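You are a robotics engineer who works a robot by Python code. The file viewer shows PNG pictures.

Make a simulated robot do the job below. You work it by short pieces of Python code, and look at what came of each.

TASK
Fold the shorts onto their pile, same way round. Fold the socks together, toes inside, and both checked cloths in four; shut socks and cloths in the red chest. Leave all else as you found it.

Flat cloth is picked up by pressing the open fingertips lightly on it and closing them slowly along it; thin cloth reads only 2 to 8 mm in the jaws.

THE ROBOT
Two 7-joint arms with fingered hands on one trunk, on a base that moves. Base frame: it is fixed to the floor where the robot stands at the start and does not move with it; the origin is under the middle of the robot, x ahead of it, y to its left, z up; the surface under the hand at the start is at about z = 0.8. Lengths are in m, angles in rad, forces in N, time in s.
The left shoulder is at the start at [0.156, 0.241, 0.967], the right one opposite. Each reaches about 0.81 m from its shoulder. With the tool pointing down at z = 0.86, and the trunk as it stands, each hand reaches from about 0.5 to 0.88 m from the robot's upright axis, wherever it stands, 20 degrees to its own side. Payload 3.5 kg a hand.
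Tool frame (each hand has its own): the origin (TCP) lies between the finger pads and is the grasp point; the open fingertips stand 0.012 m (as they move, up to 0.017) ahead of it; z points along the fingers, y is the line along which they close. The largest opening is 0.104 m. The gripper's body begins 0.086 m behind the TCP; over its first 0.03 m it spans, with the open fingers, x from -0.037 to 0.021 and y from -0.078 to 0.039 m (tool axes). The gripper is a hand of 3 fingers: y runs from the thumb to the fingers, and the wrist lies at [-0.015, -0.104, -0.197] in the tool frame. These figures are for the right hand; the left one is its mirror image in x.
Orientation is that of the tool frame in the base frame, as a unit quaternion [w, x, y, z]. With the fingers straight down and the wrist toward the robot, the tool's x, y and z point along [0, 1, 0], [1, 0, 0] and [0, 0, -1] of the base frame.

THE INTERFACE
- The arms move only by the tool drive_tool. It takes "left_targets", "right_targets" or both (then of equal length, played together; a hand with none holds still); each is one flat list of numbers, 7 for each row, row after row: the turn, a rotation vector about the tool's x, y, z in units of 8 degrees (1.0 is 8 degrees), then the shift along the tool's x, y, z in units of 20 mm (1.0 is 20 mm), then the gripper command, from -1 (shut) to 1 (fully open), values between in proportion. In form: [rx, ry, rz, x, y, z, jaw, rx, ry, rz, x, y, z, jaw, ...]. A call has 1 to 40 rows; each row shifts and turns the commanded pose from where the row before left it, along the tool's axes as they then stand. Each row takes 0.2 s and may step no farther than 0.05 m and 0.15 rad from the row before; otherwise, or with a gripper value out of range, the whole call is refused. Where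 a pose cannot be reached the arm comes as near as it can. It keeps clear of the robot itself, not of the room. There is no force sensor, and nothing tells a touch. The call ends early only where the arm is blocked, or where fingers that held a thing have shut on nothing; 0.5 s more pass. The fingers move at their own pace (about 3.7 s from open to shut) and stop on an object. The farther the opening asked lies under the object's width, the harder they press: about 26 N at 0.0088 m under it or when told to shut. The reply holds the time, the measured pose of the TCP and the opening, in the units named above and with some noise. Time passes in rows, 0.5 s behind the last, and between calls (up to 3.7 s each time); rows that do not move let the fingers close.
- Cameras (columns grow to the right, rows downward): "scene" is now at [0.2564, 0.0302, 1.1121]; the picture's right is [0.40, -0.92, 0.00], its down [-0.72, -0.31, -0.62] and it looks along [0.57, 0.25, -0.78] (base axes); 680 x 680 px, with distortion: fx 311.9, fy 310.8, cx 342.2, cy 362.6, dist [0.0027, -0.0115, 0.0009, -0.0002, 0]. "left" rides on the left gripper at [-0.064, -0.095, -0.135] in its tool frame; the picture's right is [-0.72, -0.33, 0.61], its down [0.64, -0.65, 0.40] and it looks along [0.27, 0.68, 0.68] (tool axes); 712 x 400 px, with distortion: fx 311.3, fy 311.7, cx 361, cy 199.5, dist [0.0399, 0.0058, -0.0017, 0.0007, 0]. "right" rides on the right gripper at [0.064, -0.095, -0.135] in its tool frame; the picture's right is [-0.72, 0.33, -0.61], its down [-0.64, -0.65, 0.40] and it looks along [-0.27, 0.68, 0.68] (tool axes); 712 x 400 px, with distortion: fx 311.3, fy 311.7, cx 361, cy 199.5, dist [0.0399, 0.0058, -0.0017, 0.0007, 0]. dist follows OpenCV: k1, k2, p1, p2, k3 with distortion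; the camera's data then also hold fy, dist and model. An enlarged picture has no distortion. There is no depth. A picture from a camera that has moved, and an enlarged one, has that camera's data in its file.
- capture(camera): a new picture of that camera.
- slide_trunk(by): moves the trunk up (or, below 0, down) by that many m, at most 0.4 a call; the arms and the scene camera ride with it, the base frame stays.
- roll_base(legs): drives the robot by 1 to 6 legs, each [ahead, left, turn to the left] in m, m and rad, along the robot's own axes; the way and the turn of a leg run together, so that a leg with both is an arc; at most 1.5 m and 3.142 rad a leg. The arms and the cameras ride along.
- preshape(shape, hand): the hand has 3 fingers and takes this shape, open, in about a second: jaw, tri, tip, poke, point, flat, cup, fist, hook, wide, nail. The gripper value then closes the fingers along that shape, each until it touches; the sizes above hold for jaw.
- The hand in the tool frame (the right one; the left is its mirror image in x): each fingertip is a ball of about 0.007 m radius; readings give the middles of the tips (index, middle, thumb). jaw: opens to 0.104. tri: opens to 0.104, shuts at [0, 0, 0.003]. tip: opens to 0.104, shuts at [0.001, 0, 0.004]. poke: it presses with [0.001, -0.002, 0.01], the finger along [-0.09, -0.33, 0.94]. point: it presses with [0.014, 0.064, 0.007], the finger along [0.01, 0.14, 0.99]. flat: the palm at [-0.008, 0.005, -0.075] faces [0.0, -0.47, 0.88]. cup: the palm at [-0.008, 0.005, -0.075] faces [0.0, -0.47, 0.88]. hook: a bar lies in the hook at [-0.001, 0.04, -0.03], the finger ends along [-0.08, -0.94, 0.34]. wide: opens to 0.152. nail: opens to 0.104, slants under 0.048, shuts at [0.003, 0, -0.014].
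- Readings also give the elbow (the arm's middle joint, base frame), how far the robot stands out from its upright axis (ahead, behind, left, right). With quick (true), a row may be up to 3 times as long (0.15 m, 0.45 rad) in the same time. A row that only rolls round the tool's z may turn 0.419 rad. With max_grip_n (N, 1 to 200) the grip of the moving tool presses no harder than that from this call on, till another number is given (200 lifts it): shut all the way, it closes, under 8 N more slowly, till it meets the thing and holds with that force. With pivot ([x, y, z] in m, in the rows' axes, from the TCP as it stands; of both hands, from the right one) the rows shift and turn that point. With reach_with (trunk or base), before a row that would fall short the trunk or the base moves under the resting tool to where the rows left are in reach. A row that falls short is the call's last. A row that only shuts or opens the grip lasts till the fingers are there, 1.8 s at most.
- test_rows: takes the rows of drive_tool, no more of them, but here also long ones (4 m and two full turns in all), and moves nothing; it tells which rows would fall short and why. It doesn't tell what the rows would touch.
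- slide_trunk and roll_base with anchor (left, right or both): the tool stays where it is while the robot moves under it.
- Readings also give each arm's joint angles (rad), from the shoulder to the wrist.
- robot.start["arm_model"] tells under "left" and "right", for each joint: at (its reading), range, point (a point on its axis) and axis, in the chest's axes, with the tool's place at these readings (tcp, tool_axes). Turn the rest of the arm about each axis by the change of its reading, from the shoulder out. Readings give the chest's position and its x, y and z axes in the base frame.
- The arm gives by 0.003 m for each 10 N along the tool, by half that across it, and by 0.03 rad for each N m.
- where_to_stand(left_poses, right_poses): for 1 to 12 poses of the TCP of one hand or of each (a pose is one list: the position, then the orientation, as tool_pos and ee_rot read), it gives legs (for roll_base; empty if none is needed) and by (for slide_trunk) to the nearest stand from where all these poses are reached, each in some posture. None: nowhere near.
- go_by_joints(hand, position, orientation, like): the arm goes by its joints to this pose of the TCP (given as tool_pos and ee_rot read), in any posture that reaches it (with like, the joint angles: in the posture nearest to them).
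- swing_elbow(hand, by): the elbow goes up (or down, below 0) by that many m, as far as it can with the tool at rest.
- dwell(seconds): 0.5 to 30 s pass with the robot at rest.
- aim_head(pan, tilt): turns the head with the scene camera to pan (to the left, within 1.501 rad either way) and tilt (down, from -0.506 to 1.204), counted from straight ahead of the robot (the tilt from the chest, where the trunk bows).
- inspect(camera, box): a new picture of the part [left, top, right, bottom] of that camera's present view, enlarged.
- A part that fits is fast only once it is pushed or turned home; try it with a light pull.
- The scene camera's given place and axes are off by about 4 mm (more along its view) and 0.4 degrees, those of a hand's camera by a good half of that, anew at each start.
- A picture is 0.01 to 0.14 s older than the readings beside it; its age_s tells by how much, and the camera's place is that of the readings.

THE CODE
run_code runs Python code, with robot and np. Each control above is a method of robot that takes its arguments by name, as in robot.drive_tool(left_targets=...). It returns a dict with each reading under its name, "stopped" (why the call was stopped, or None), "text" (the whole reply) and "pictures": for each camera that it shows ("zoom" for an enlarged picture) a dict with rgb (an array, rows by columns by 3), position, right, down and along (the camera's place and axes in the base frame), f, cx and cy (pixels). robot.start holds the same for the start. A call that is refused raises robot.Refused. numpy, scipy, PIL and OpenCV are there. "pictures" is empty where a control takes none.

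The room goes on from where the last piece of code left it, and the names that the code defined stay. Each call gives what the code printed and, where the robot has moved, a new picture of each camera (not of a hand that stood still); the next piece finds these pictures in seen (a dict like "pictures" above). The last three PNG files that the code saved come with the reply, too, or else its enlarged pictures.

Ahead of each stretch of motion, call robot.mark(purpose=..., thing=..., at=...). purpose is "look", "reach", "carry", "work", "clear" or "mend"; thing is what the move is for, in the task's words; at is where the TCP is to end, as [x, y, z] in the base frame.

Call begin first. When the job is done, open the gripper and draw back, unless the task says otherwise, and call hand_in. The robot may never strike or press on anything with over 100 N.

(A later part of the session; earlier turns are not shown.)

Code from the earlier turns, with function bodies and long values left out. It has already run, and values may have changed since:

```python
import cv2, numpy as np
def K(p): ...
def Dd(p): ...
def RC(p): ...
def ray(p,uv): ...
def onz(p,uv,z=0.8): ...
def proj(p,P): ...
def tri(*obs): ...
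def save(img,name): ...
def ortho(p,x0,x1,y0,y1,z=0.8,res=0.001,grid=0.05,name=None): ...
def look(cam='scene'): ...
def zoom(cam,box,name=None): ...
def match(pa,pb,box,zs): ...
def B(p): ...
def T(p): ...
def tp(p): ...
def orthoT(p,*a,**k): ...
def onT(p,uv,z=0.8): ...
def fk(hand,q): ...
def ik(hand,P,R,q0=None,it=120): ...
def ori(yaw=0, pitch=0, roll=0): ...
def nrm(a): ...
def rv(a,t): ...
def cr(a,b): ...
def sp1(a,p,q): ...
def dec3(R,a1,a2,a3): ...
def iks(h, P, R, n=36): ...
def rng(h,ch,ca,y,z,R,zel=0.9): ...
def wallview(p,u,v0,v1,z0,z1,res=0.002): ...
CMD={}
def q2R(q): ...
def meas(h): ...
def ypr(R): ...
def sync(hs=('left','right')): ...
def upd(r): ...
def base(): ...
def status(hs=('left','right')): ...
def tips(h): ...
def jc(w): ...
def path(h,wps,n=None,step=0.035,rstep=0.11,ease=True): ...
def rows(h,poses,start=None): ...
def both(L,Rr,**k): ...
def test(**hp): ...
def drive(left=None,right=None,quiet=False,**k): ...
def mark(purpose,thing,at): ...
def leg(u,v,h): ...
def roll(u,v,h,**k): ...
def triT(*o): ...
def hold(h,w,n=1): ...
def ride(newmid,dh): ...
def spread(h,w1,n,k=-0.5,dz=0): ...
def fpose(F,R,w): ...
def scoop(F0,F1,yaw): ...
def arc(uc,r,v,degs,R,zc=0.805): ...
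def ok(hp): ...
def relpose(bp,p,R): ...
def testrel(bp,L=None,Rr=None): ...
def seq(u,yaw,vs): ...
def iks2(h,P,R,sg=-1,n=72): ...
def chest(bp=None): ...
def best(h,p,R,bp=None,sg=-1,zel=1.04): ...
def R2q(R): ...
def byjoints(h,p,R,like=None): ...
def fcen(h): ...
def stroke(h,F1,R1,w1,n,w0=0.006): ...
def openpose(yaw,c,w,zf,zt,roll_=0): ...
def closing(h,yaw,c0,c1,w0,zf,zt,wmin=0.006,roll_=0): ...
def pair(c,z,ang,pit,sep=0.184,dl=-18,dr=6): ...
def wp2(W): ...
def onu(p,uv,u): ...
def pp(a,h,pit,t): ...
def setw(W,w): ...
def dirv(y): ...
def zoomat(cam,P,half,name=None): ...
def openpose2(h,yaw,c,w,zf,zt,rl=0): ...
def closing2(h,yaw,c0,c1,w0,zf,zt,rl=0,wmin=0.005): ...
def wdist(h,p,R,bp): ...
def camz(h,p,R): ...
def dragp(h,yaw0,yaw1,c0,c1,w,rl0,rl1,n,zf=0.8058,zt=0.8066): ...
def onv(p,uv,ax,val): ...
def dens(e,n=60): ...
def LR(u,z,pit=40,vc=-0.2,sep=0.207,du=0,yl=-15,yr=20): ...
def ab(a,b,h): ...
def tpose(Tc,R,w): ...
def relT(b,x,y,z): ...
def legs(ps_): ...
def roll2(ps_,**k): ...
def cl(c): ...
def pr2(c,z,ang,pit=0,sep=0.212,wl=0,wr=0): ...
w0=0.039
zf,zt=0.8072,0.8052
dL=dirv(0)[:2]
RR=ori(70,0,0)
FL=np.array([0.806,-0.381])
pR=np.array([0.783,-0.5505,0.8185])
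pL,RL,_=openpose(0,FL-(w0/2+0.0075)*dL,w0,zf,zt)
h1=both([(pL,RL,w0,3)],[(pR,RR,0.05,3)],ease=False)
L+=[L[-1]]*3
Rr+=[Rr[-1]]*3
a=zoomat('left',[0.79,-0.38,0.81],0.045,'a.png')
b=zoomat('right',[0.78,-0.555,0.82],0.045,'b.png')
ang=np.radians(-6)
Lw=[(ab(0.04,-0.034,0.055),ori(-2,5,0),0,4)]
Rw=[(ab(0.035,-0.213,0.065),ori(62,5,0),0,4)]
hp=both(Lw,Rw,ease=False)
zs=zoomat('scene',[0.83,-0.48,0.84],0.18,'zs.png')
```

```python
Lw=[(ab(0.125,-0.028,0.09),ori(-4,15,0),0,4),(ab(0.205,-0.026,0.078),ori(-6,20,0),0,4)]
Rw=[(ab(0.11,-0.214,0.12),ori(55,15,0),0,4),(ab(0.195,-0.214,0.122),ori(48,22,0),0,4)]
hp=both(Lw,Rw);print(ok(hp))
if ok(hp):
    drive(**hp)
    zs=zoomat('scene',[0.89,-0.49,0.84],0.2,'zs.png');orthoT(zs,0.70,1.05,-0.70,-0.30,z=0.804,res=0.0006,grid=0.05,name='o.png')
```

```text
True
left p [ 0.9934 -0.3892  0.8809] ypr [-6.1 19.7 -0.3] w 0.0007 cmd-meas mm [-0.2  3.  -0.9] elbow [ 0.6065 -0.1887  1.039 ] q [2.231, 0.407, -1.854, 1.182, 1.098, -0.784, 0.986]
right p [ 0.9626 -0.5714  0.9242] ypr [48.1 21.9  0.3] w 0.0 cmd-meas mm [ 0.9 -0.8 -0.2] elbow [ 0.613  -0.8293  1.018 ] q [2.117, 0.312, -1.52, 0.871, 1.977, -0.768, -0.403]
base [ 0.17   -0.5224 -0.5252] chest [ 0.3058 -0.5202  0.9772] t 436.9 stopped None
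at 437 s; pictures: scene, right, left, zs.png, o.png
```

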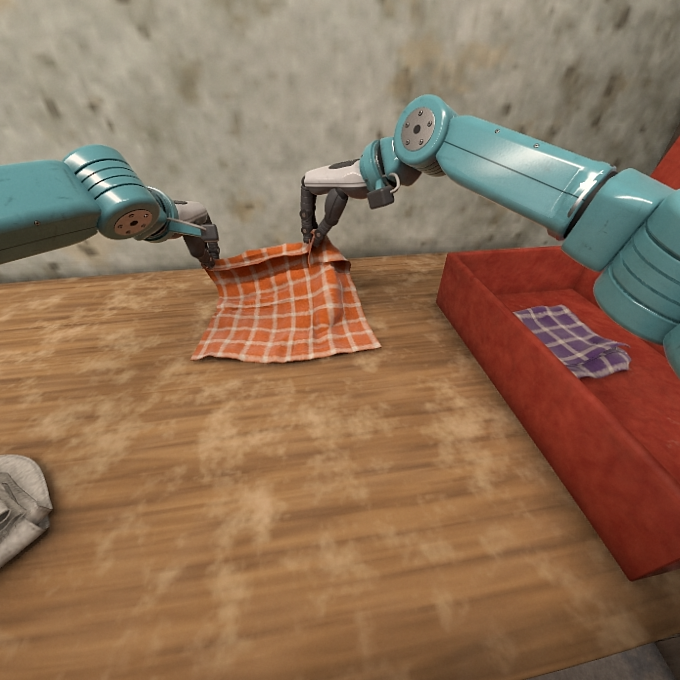

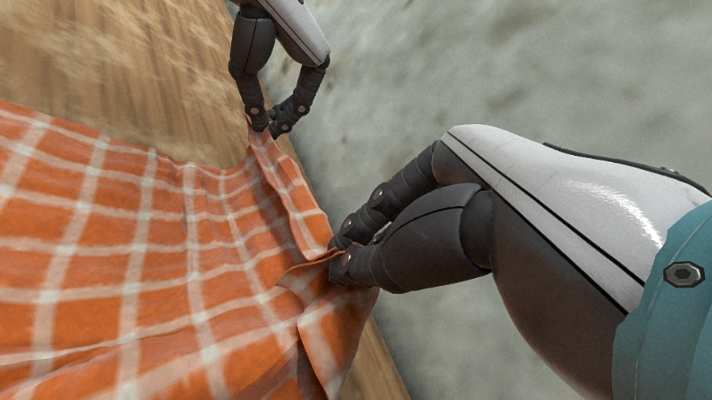

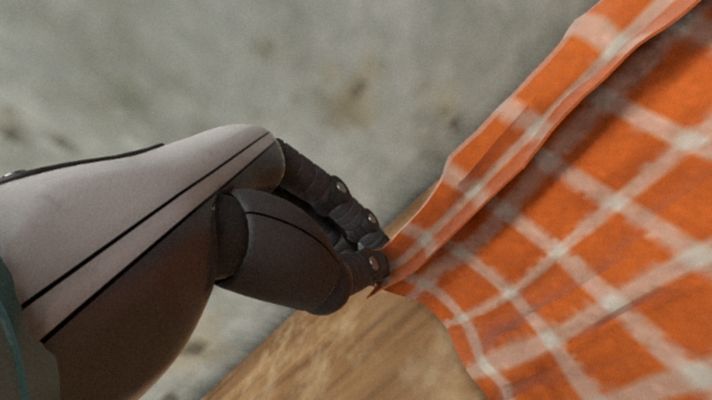

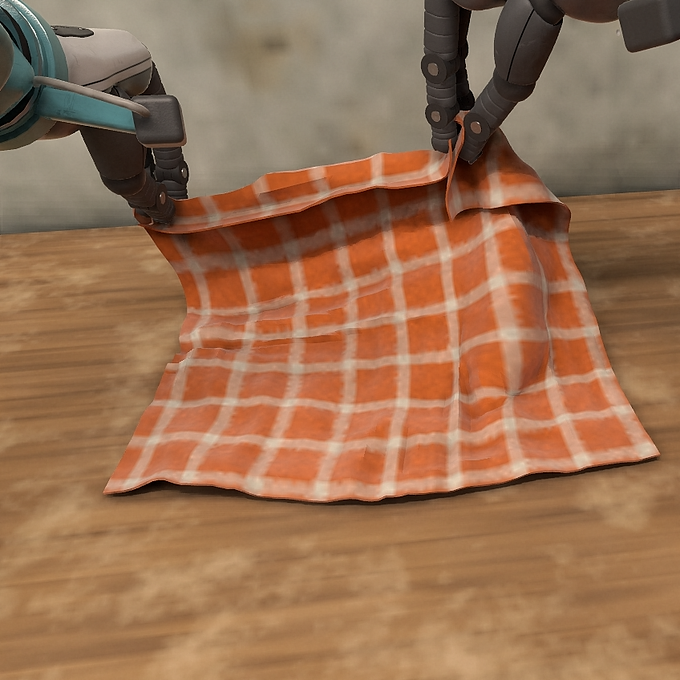

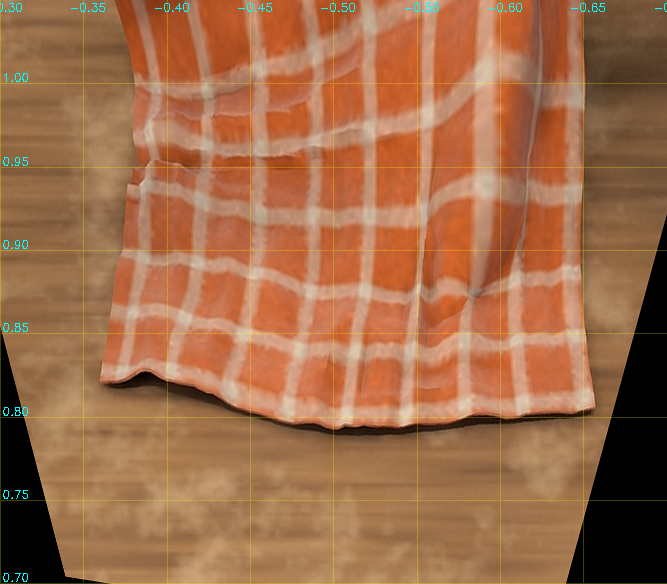

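```python
NL=np.array([0.82,-0.36]);ang=np.radians(-3);e1=np.array([np.cos(ang),np.sin(ang)]);e2=np.array([-np.sin(ang),np.cos(ang)])
Lw=[(ab(0.172,-0.024,0.07),ori(-5,20,0),0,3),(ab(0.135,-0.025,0.068),ori(-4,15,0),0,3),(ab(0.09,-0.025,0.045),ori(-3,8,0),0,3),(ab(0.056,-0.025,0.022),ori(-3,3,0),0,3)]
Rw=[(ab(0.18,-0.211,0.08),ori(44,25,0),0,3),(ab(0.125,-0.212,0.078),ori(52,18,0),0,3),(ab(0.065,-0.212,0.055),ori(65,8,0),0,3),(ab(0.02,-0.212,0.026),ori(78,0,0),0,3)]
hp=both(Lw,Rw);print(ok(hp),wdist('right',Rw[0][0],Rw[0][1],base()),wdist('right',Rw[-1][0],Rw[-1][1],base()))
if ok(hp):
    mark('work','orange checked cloth',ab(0.04,-0.12,0.025));drive(**hp)
    zs=zoomat('scene',[0.87,-0.51,0.81],0.19,'zs.png');orthoT(zs,0.72,1.02,-0.70,-0.30,z=0.804,res=0.0006,grid=0.05,name='o.png')
```

```text
True 0.5530924837063063 0.5098312522934472
left p [ 0.875  -0.3902  0.8244] ypr [-3.2  3.1 -0.1] w 0.0007 cmd-meas mm [-0.4  2.3 -0.4] elbow [ 0.5895 -0.1501  1.046 ] q [2.276, 0.545, -1.873, 1.6, 1.201, -1.077, 1.161]
right p [ 0.8294 -0.5725  0.8293] ypr [77.7  0.2 -0.1] w 0.0 cmd-meas mm [-0.5 -0.3 -1.3] elbow [ 0.6068 -0.8577  1.004 ] q [2.082, 0.41, -1.588, 1.216, 2.033, -1.094, -0.635]
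base [ 0.17   -0.5224 -0.5252] chest [ 0.3059 -0.5203  0.9765] t 440.3 stopped None
at 440 s; pictures: scene, right, left, zs.png, o.png
```

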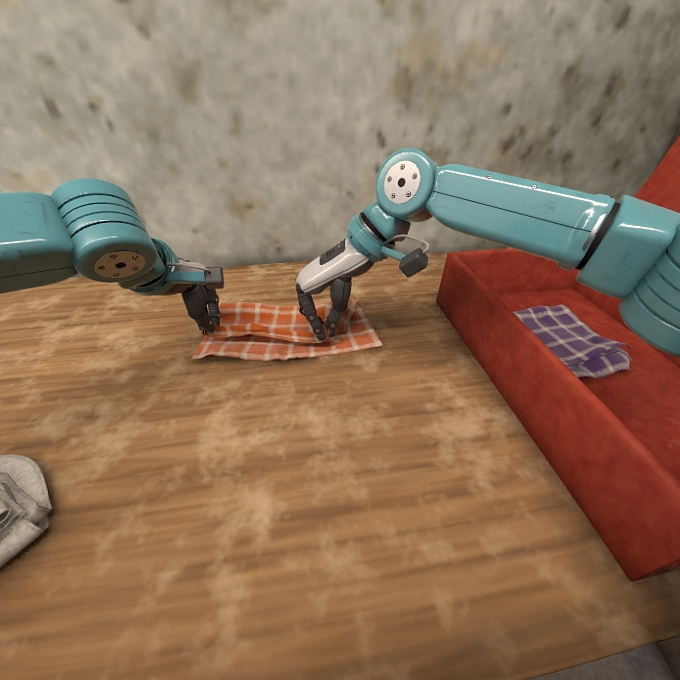

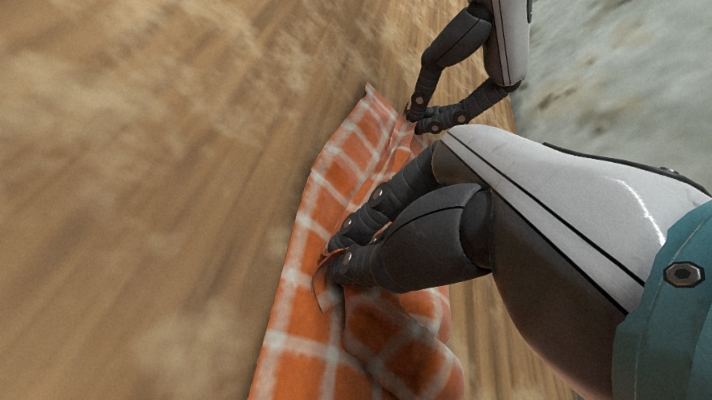

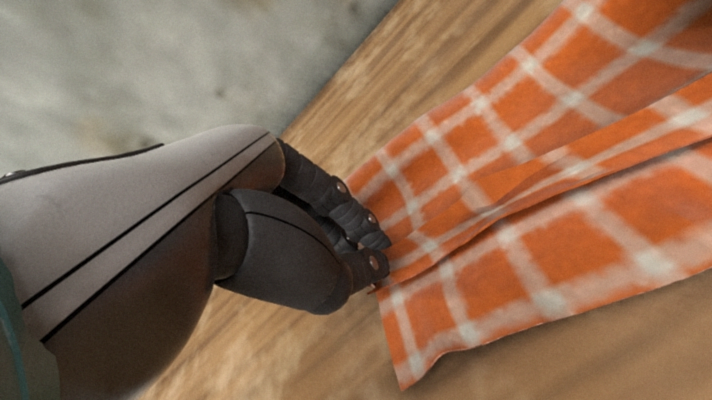

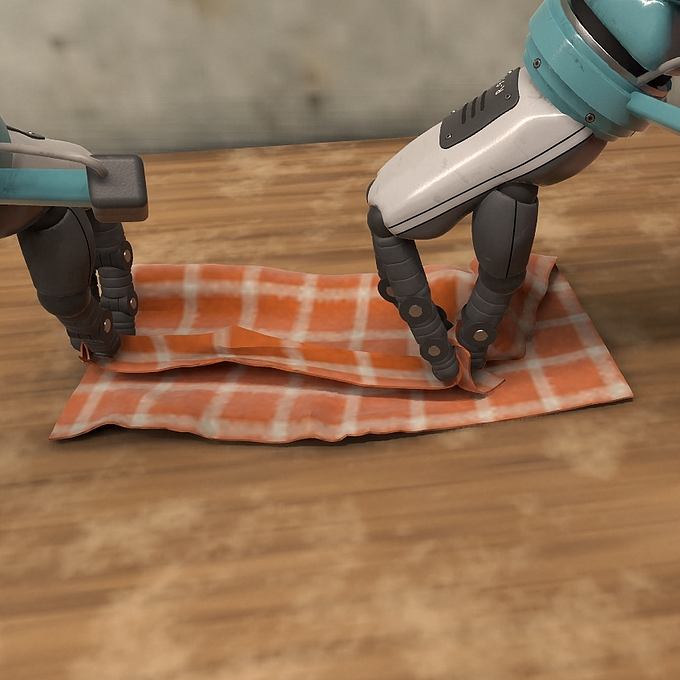

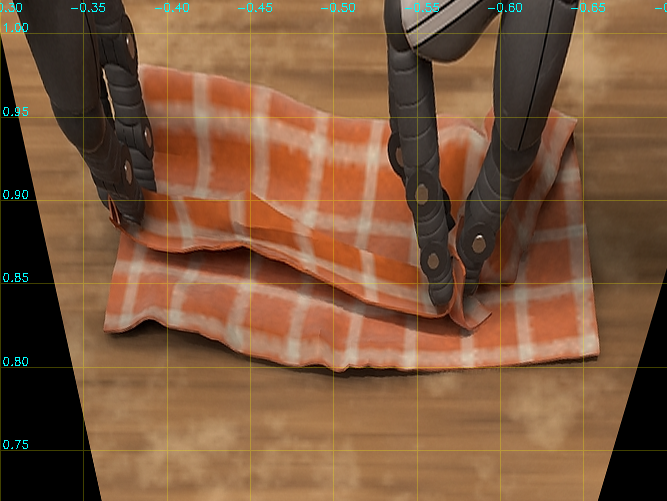

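```python
FL=np.array([0.882,-0.388]);dL=dirv(-3)[:2];zf,zt=0.8075,0.8085
p,R,_=openpose(-3,FL-0.0095*dL,0.004,zf+0.001,zt+0.001)
h1=both([(p,R,0,2)],[([0.817,-0.574,0.8185],ori(82,0,0),0,2)],ease=False);L=h1['left'];Rr=h1['right']
CM0=dict(CMD);CMD['right']=Rr[-1]
n=13
for i in range(1,n+1):
    w=0.004+0.043*min(1,i/9);p,R,_=openpose(-3,FL-(w/2+0.0075)*dL,w,zf,zt);L.append((p,R,w+0.003*(i<9)))
F0=fcen('right');F1=np.array([0.813,-0.662,0.8125])
for i in range(1,n+1):
    w=0.005+0.03*min(1,i/6);s=max(0,(i-3)/(n-3));s=s*s*(3-2*s)*0.5+s*0.5;Rk=ori(84,-16*min(1,i/5),0);F=F0+(F1-F0)*s;F[2]=F0[2]+(F1[2]-F0[2])*min(1,i/4)
    q,_,_=fpose(F,Rk,w);Rr.append((q,Rk,min(0.035,w+0.006)))
CMD['left']=L[-1];CMD['right']=Rr[-1]
h2=both([(L[-1][0]+[-0.005,0.005,0.03],None,0.05),([0.80,-0.30,0.90],None,0.05)],[(Rr[-1][0]+[0,0,0.03],None,0.05),([0.80,-0.68,0.905],ori(80,0,0),0.07)]);CMD.update(CM0)
hp=dict(left=L+h2['left'],right=Rr+h2['right']);print(len(hp['left']),ok(hp))
if ok(hp):
    mark('work','orange checked cloth',F1);drive(**hp)
    zs=zoomat('scene',[0.87,-0.51,0.81],0.19,'zs.png');orthoT(zs,0.72,1.02,-0.70,-0.30,z=0.805,res=0.0006,grid=0.05,name='o.png')
```

```text
21 True
left p [ 0.8    -0.3008  0.9005] ypr [-3.   0.1 -0.1] w 0.0504 cmd-meas mm [ 0.   0.8 -0.5] elbow [ 0.5157 -0.0672  1.072 ] q [2.487, 0.881, -1.827, 1.871, 1.403, -1.239, 0.99]
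right p [ 0.7993 -0.6803  0.9063] ypr [79.7  0.2 -0.1] w 0.0683 cmd-meas mm [ 0.7  0.3 -1.3] elbow [ 0.5652 -0.9294  1.035 ] q [2.211, 0.675, -1.539, 1.326, 2.149, -1.312, -0.735]
base [ 0.17   -0.5224 -0.6398] chest [ 0.3054 -0.5203  0.9778] t 445.0 stopped None
at 445 s; pictures: scene, right, left, zs.png, o.png
```

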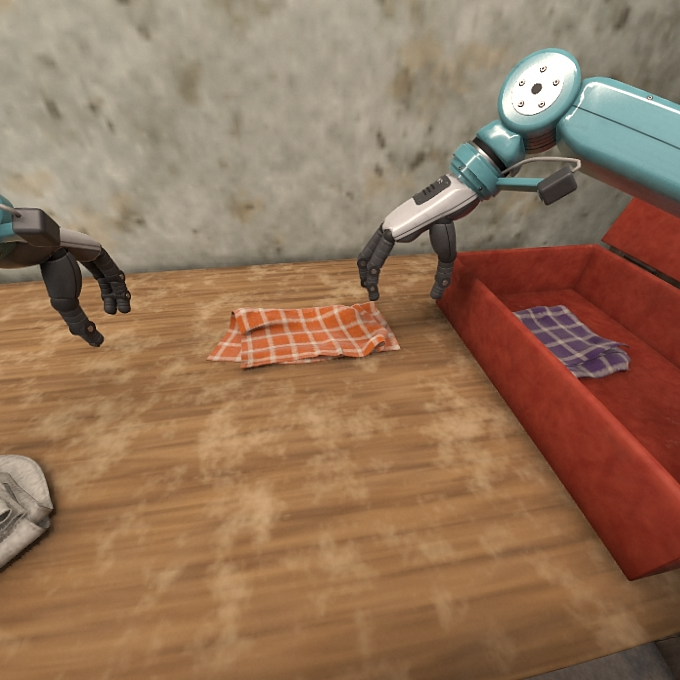

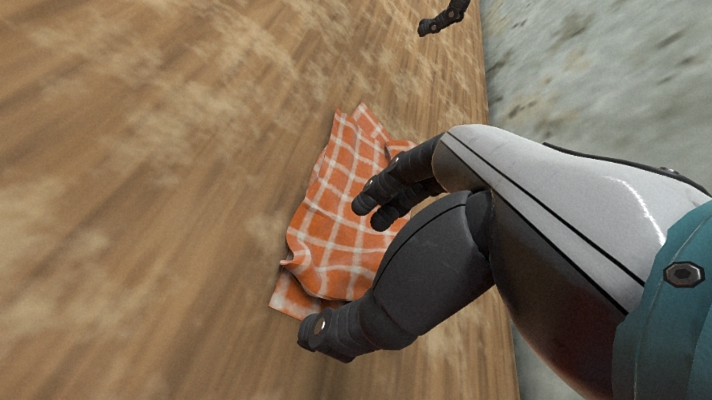

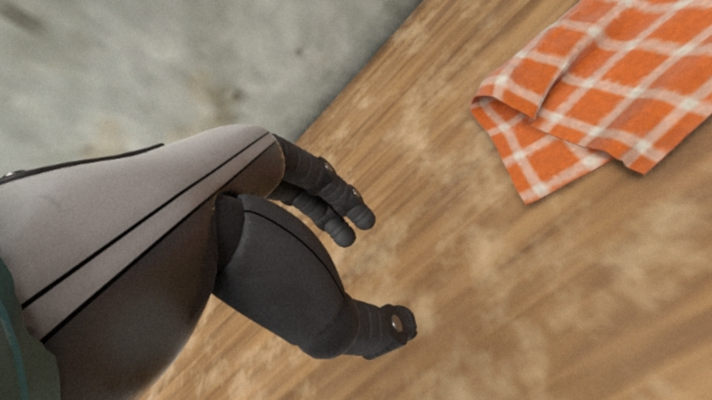

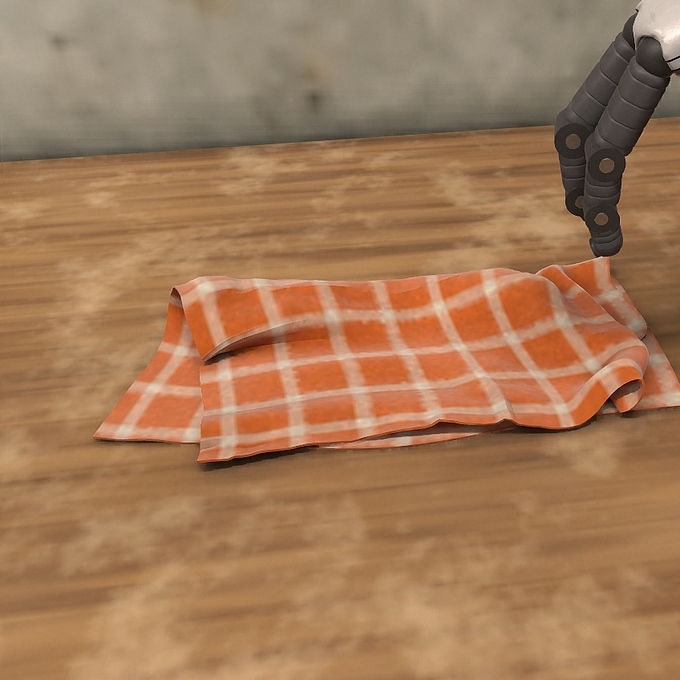

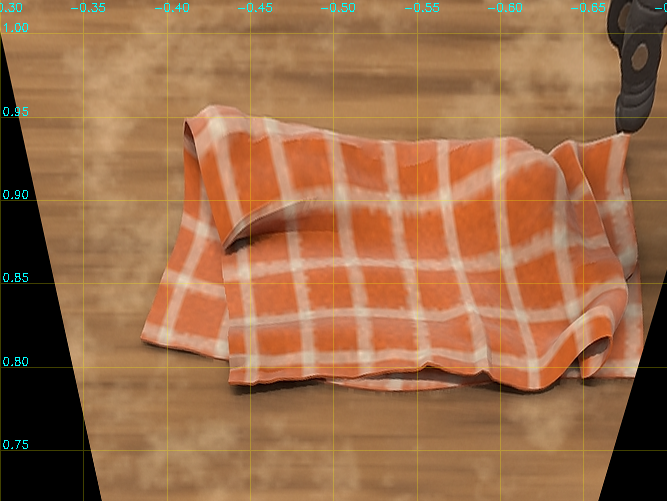

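```python
a=zoomat('scene',[0.805,-0.655,0.815],0.05,'a.png');b=zoomat('right',[0.805,-0.655,0.815],0.04,'b.png');c=zoomat('scene',[0.82,-0.43,0.81],0.07,'c.png')
```

```text
at 445 s; pictures: a.png, b.png, c.png
```

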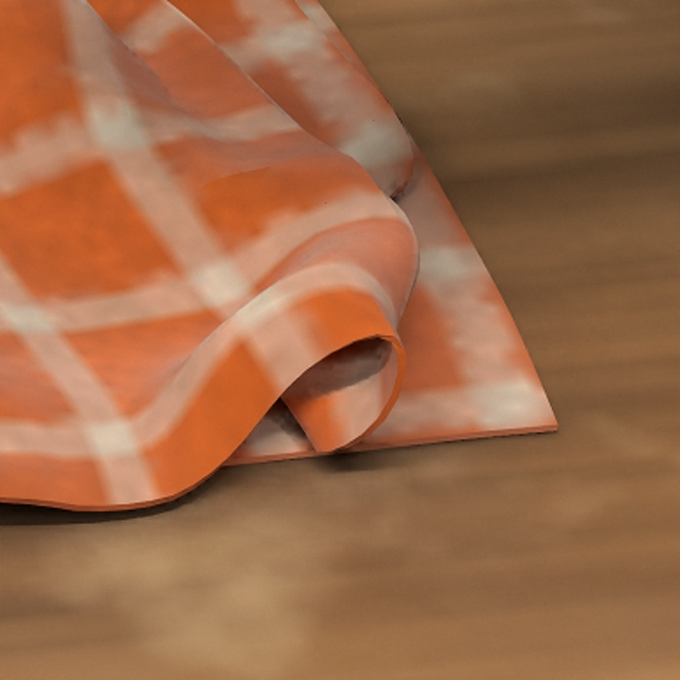

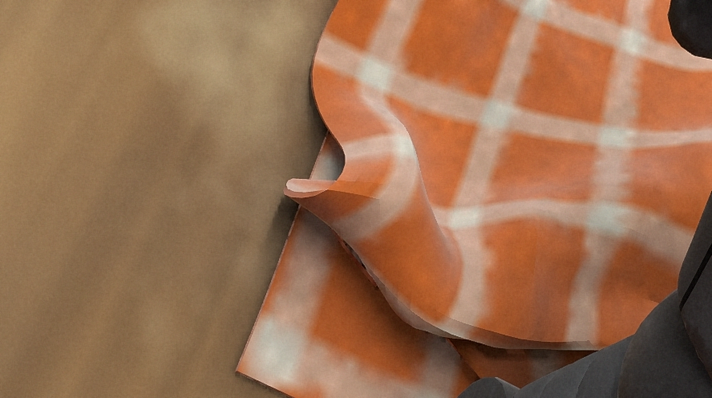

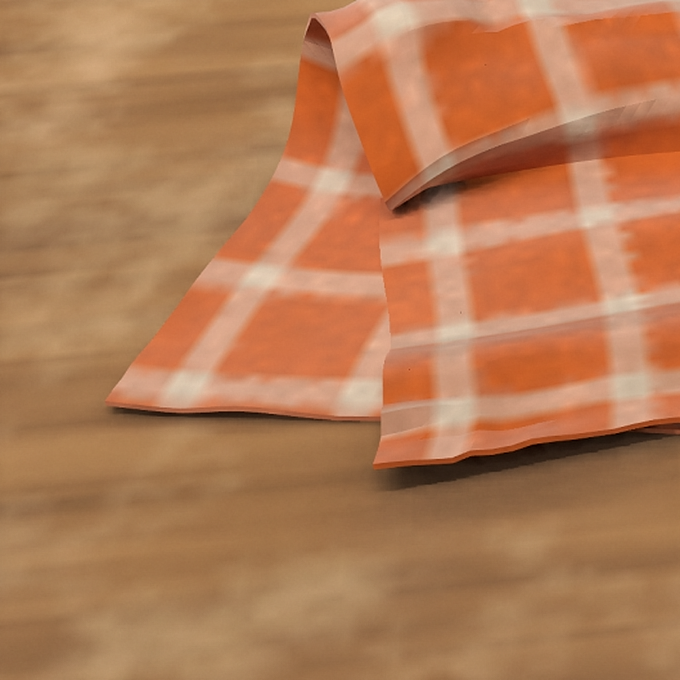

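```python
for nm,pa,pb in [('X81',(255,325),(402,148)),('X71',(110,440),(375,75)),('X82',(215,285),(465,215)),('e8',(288,388),(345,155)),('tip',(328,453),(285,188)),('botNR',(557,430),(237,372)),('top',(385,337),(340,181))]:
    print(nm,triT((a,pa),(b,pb)))
print(onT(b,(237,372),0.803),onT(a,(557,430),0.803))
d=zoomat('left',[0.81,-0.43,0.81],0.06,'a.png')
```

```text
X81 (array([ 0.8088, -0.6421,  0.8176]), array([0.4, 0.4]))
X71 (array([ 0.8045, -0.6205,  0.8014]), array([0.2, 0.2]))
X82 (array([ 0.8321, -0.6423,  0.8064]), array([0.2, 0.2]))
e8 (array([ 0.8007, -0.6457,  0.8116]), array([0.1, 0.1]))
tip (array([ 0.7958, -0.652 ,  0.8014]), array([0.8, 0.8]))
botNR (array([ 0.8002, -0.6877,  0.7985]), array([0.5, 0.5]))
top (array([ 0.7966, -0.6576,  0.8236]), array([0.8, 0.8]))
[ 0.7991 -0.6887  0.803 ] [ 0.7947 -0.6858  0.803 ]
at 445 s; pictures: a.png
```

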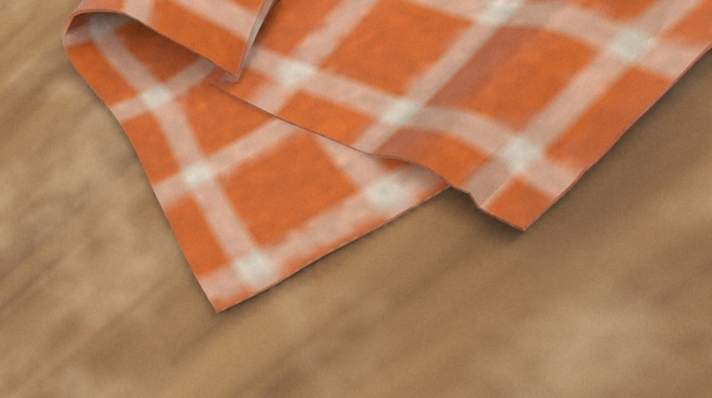

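```python
Rp=ori(-8,32,0);w0=0.04
pR=tpose([0.779,-0.651,0.8142],Rp,w0)[0]
print(best('right',pR,Rp))
Rw=[([0.785,-0.665,0.885],ori(25,18,0),w0,7),tpose([0.772,-0.650,0.826],Rp,w0)+(4,),(pR,Rp,w0,2)]
Lw=[([0.80,-0.40,0.90],ori(5,18,0),0.05,7),([0.79,-0.43,0.885],ori(8,22,0),0.05,6)]
hp=both(Lw,Rw);print(len(hp['left']),ok(hp))
if ok(hp):
    mark('mend','orange checked cloth',pR);drive(**hp)
    b=zoomat('right',[0.795,-0.652,0.815],0.035,'b.png');a=zoomat('scene',[0.80,-0.65,0.815],0.06,'a.png');print(tips('right'))
```

```text
(array([ 1.8938,  0.6392, -1.6042,  2.2175,  0.2901, -1.6914,  1.6456]), array([ 0.5788, -0.9203,  0.953 ]), np.float64(0.2957426650743096))
17 True
left p [ 0.7895 -0.4302  0.8855] ypr [ 7.7 21.7  0.1] w 0.0504 cmd-meas mm [ 0.5  0.2 -0.5] elbow [ 0.5793 -0.1684  1.094 ] q [2.435, 0.475, -1.874, 2.101, 0.89, -1.508, 1.843]
right p [ 0.8    -0.6548  0.8321] ypr [-7.9 32.  -0.2] w 0.0398 cmd-meas mm [ 0.7  0.7 -0.6] elbow [ 0.5799 -0.9142  1.005 ] q [2.11, 0.614, -1.84, 2.218, 0.386, -1.627, 1.824]
base [ 0.17   -0.5224 -0.5252] chest [ 0.3047 -0.5203  0.9793] t 448.7 stopped None
[[ 0.8259 -0.6522  0.843 ]
 [ 0.8233 -0.6693  0.843 ]
 [ 0.7772 -0.6511  0.815 ]]
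at 449 s; pictures: scene, right, left, b.png, a.png
```

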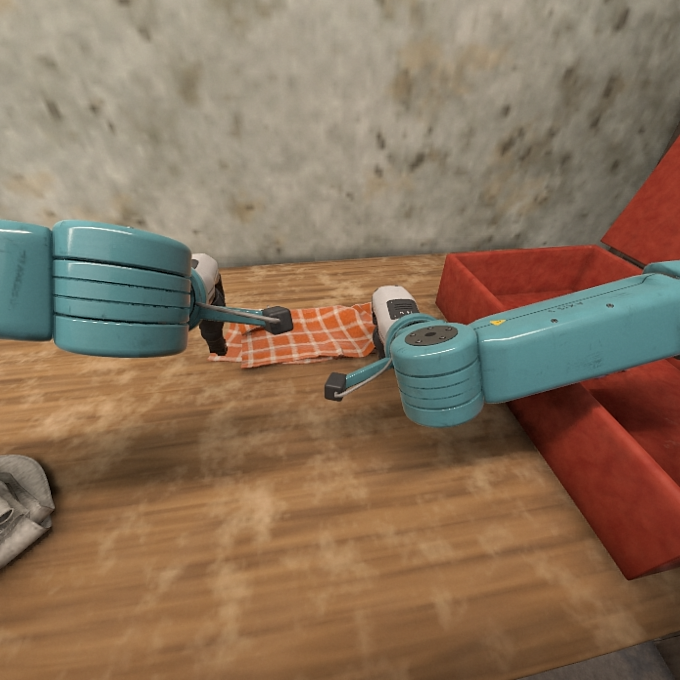

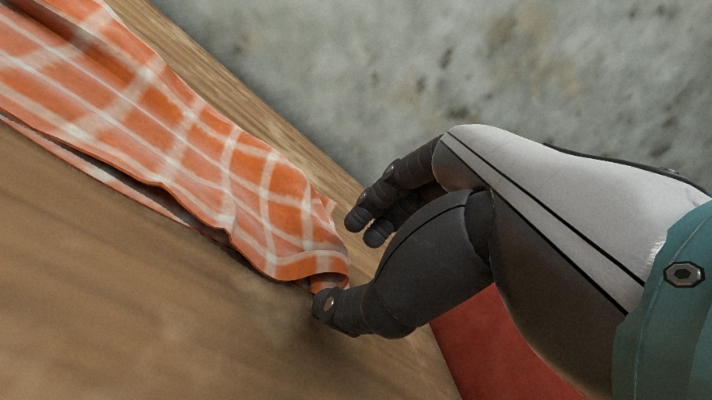

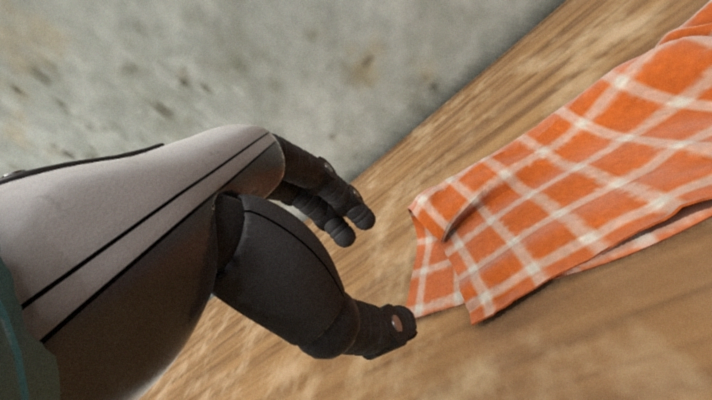

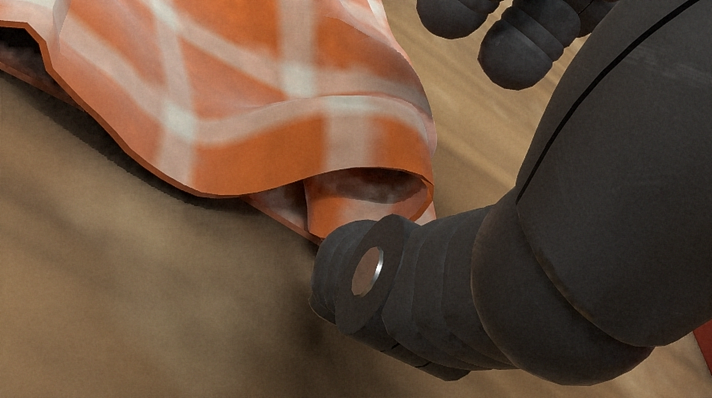

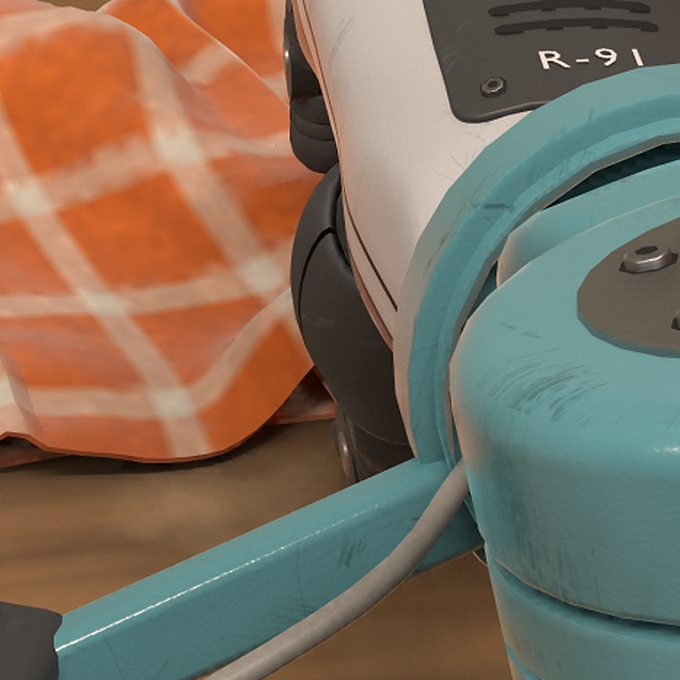

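```python
for P in [(0.7772,-0.6511,0.815),(0.795,-0.654,0.815),(0.795,-0.654,0.818),(0.795,-0.654,0.812),(0.794,-0.658,0.828),(0.793,-0.653,0.806),(0.798,-0.646,0.816),(0.806,-0.643,0.822)]: print(P,proj(b,B(P)).round())
print(onT(b,np.array([(312,238)],float),0.806),onv(b,np.array([(350,168),(430,182),(420,215)],float),0,0.796))
```

```text
(0.7772, -0.6511, 0.815) [358. 277.]
(0.795, -0.654, 0.815) [366. 208.]
(0.795, -0.654, 0.818) [378. 196.]
(0.795, -0.654, 0.812) [354. 219.]
(0.794, -0.658, 0.828) [437. 174.]
(0.793, -0.653, 0.806) [326. 246.]
(0.798, -0.646, 0.816) [334. 169.]
(0.806, -0.643, 0.822) [342. 108.]
[[ 0.7929 -0.6499  0.806 ]] [[ 0.796  -0.6469  0.8189]
 [ 0.796  -0.6595  0.825 ]
 [ 0.796  -0.6631  0.8188]]
at 449 s; pictures: none, as the robot has not moved
```

```python
Tc=np.array([0.8075,-0.6535,0.8155])
Rr=path('right',[tpose([0.792,-0.6525,0.816],Rp,w0)+(2,),tpose(Tc,Rp,w0)+(3,)],ease=False)
drive(right=Rr);b=zoomat('right',[0.805,-0.652,0.818],0.035,'b.png')
```

```text
right p [ 0.8289 -0.657   0.8334] ypr [-7.9 32.  -0.2] w 0.0398 cmd-meas mm [ 0.4  0.4 -0.6] elbow [ 0.5813 -0.9124  1.006 ] q [2.119, 0.606, -1.843, 2.112, 0.394, -1.534, 1.791]
base [ 0.17   -0.5224 -0.5252] chest [ 0.3051 -0.5202  0.9783] t 450.1 stopped None
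at 450 s; pictures: scene, right, b.png
```

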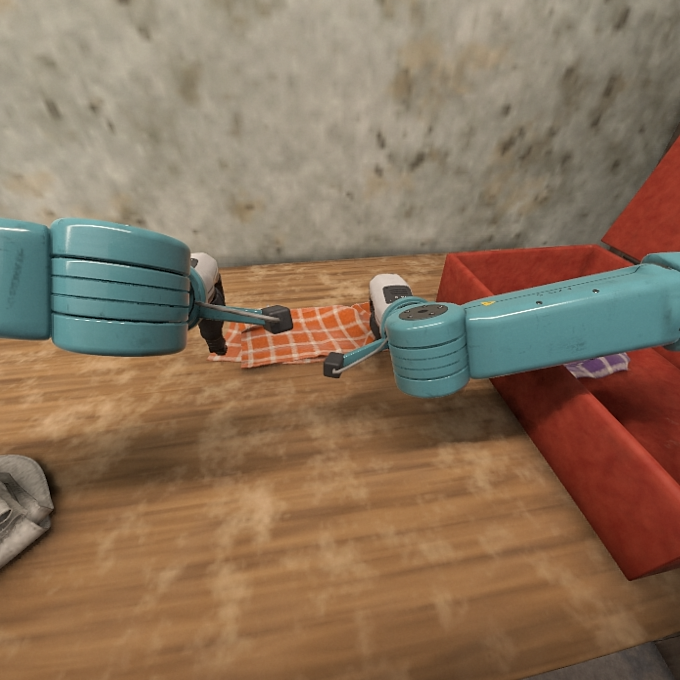

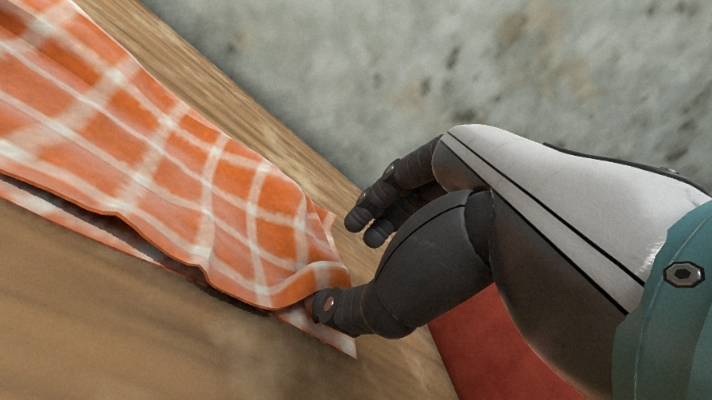

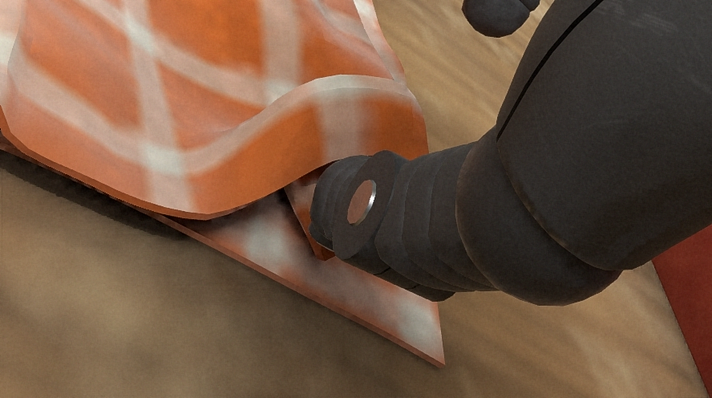

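```python
Rr=[];n=11
for i in range(1,n+1):
    s=i/n;w=np.interp(i,[0,3,n],[0.04,0.04,0.001]);Tk=Tc+np.array([0.006,-0.001,-0.002])*min(1,s*1.5);p,R,_=tpose(Tk,ori(-8,32-18*min(1,i/4),0),w);Rr.append((p,R,w if w>0.012 else 0))
Rr+=[Rr[-1]]*3;hp=dict(right=Rr);print(ok(hp));drive(**hp)
b=zoomat('right',[0.815,-0.652,0.818],0.035,'b.png');print(tips('right'))
```

```text
True
right p [ 0.8201 -0.6553  0.8193] ypr [-8.  13.9  0. ] w 0.0 cmd-meas mm [ 0.7 -0.2 -0.9] elbow [ 0.5802 -0.9122  1.017 ] q [2.157, 0.607, -1.752, 1.981, 0.798, -1.421, 1.611]
base [ 0.17   -0.5224 -0.6398] chest [ 0.3054 -0.5202  0.9774] t 453.4 stopped None
[[ 0.8257 -0.6502  0.8156]
 [ 0.8213 -0.6662  0.8155]
 [ 0.8118 -0.6554  0.8134]]
at 454 s; pictures: scene, right, b.png
```

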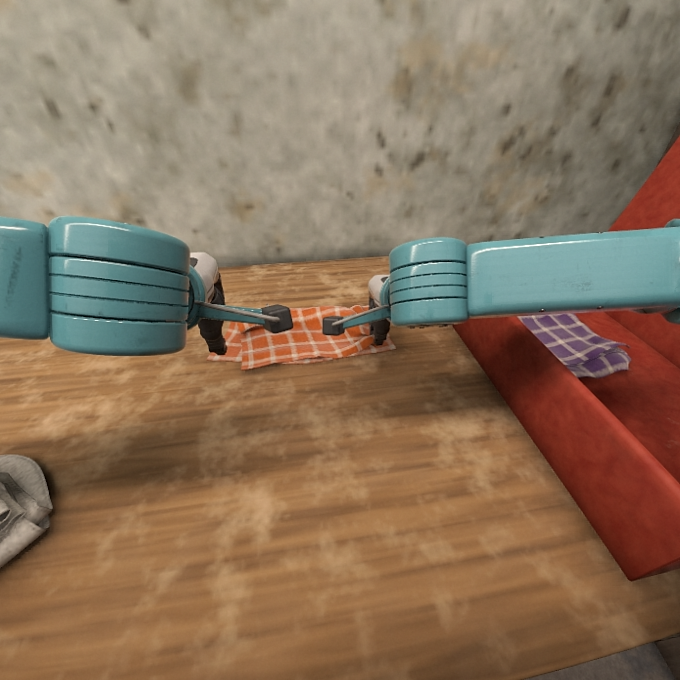

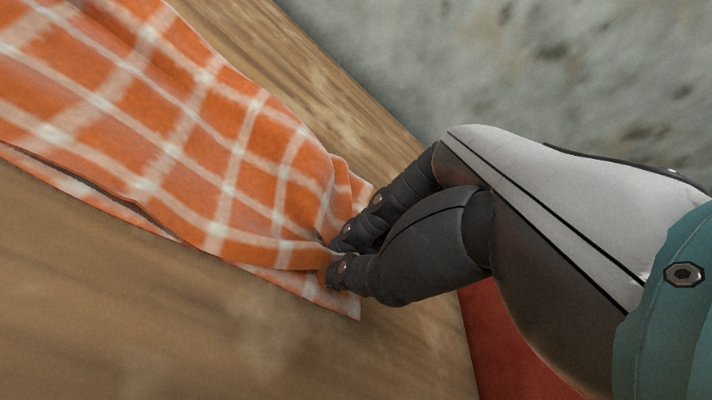

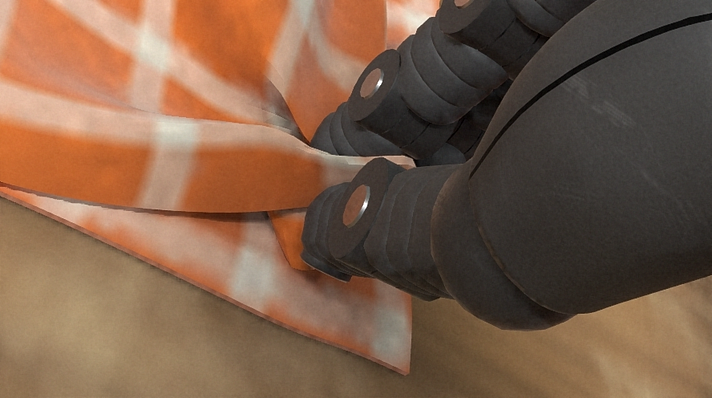

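```python
hp=dict(right=path('right',[([0.835,-0.655,0.865],ori(-3,18,0),0),([0.872,-0.655,0.91],ori(5,24,0),0)],step=0.018));print(ok(hp))
mark('mend','orange checked cloth',[0.872,-0.655,0.91]);drive(**hp)
zs=zoomat('scene',[0.84,-0.55,0.84],0.17,'zs.png');a=zoomat('left',[0.81,-0.48,0.815],0.06,'a.png');b=zoomat('right',[0.87,-0.655,0.89],0.06,'b.png')
```

```text
True
right p [ 0.8721 -0.6556  0.911 ] ypr [ 4.8 24.   0.2] w 0.0 cmd-meas mm [-0.1  0.6 -1. ] elbow [ 0.5629 -0.9309  1.039 ] q [2.241, 0.681, -1.674, 1.866, 0.799, -1.152, 1.311]
base [ 0.17   -0.5224 -0.5252] chest [ 0.3052 -0.5203  0.9783] t 456.2 stopped None
at 456 s; pictures: scene, right, zs.png, a.png, b.png
```

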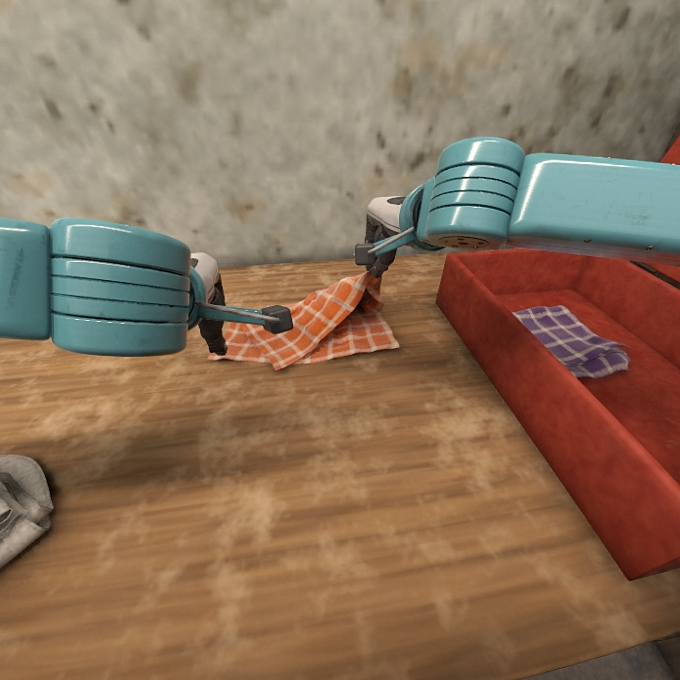

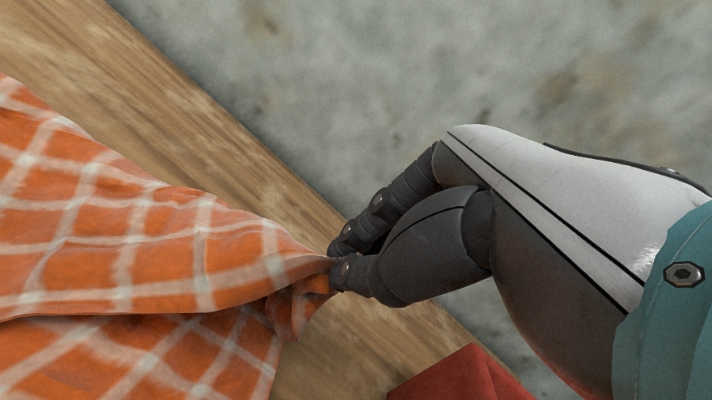

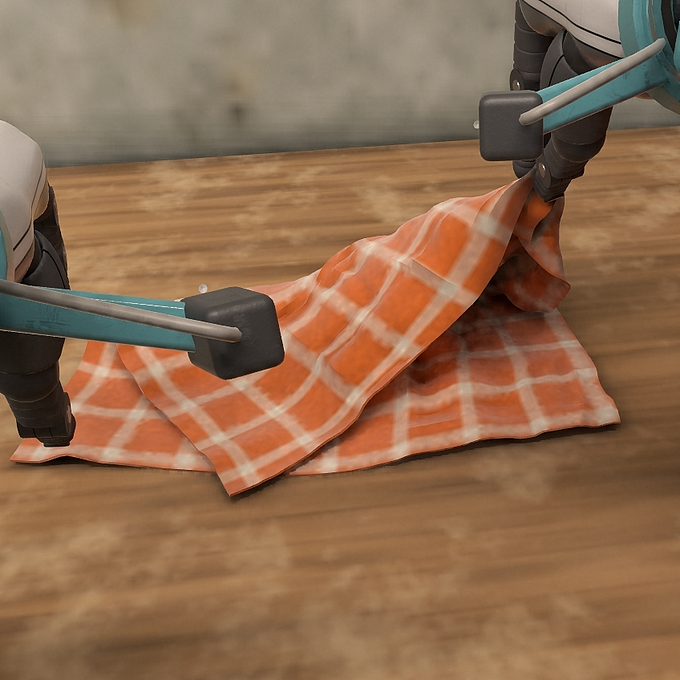

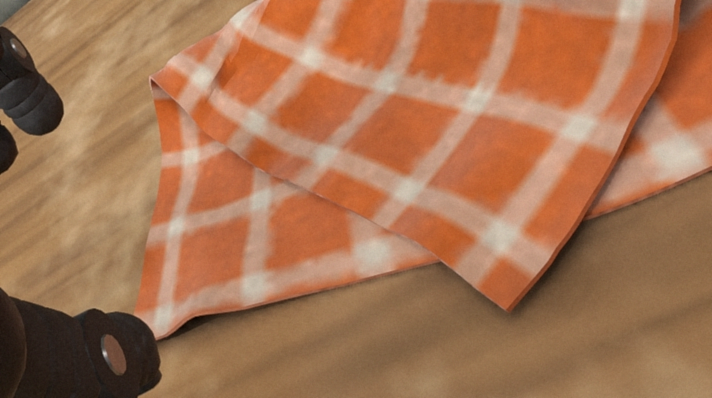

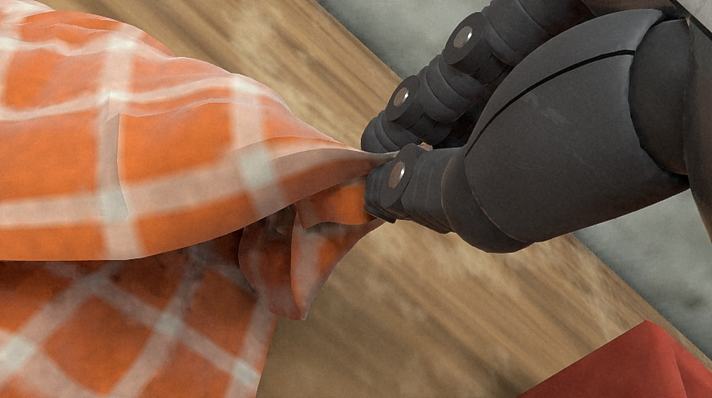

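```python
a2=zoomat('left',[0.82,-0.53,0.825],0.075,'a.png')
for nm,pa,pb in [('corner',(510,311),(231,495)),('X11',(500,238),(246,468)),('X21',(580,128),(305,438)),('X31',(632,5),(355,398)),('botX3',(372,252),(183,458)),('botNL',(160,340),(10,460))]:
    print(nm,triT((a,pa),(zs,pb)))
print(onT(zs,np.array([(10,460),(200,470),(300,475),(400,462),(480,440),(620,423)],float),0.804).round(3))
```

```text
corner (array([ 0.7653, -0.4935,  0.8153]), array([1.8, 1.8]))
X11 (array([ 0.7791, -0.5005,  0.8185]), array([1.6, 1.6]))
X21 (array([ 0.7905, -0.5278,  0.8233]), array([0.7, 0.7]))
X31 (array([ 0.8087, -0.5528,  0.8289]), array([0.1, 0.1]))
botX3 (array([ 0.8011, -0.4708,  0.8082]), array([2.7, 2.7]))
botNL (array([ 0.8385, -0.3795,  0.7806]), array([6.5, 6.5]))
[[ 0.819 -0.384  0.804]
 [ 0.797 -0.476  0.804]
 [ 0.786 -0.523  0.804]
 [ 0.787 -0.571  0.804]
 [ 0.797 -0.613  0.804]
 [ 0.799 -0.685  0.804]]
at 456 s; pictures: a.png
```

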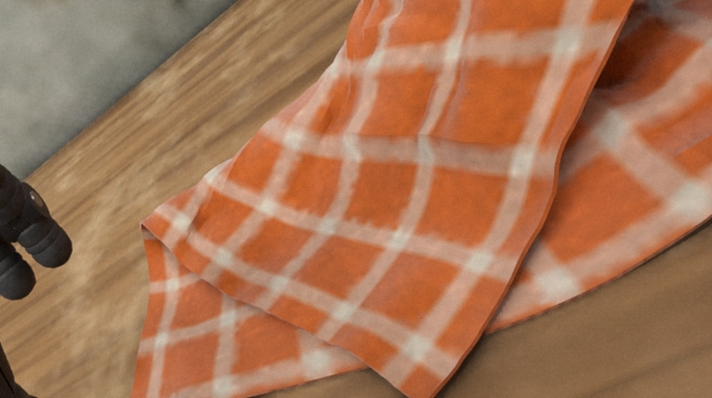

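```python
w0=0.048;Rp=ori(8,28,0)
Lw=[tpose([0.772,-0.56,0.835],Rp,w0)+(5,),tpose([0.787,-0.588,0.817],Rp,w0)+(3,),tpose([0.809,-0.57,0.8142],Rp,w0)+(2.5,),tpose([0.822,-0.553,0.8125],Rp,w0)+(2.5,)]
Rw=[([0.872,-0.655,0.912],ori(42,22,0),0,6),(None,None,0,7)]
hp=both(Lw,Rw);print(len(hp['left']),ok(hp))
if ok(hp):
    mark('mend','orange checked cloth',Lw[-1][0]);drive(**hp)
    a=zoomat('left',[0.81,-0.54,0.82],0.05,'a.png');b=zoomat('right',[0.81,-0.54,0.82],0.06,'b.png');print(tips('left'))
```

```text
17 True
left p [ 0.8474 -0.5499  0.8305] ypr [ 8.1 28.   0.1] w 0.0476 cmd-meas mm [ 1.1  0.6 -0.4] elbow [ 0.6244 -0.2931  1.026 ] q [2.173, 0.058, -1.85, 1.639, 0.653, -1.546, 1.862]
right p [ 0.8717 -0.6555  0.9124] ypr [41.7 22.1 -0. ] w 0.0 cmd-meas mm [ 0.3  0.5 -0.4] elbow [ 0.5428 -0.9613  1.024 ] q [2.208, 0.808, -1.644, 1.625, 1.632, -0.641, 0.136]
base [ 0.17   -0.5224 -0.5252] chest [ 0.3059 -0.5203  0.9767] t 460.1 stopped None
[[ 0.8766 -0.5519  0.8419]
 [ 0.8751 -0.534   0.8413]
 [ 0.8215 -0.5539  0.8124]]
at 460 s; pictures: scene, right, left, a.png, b.png
```

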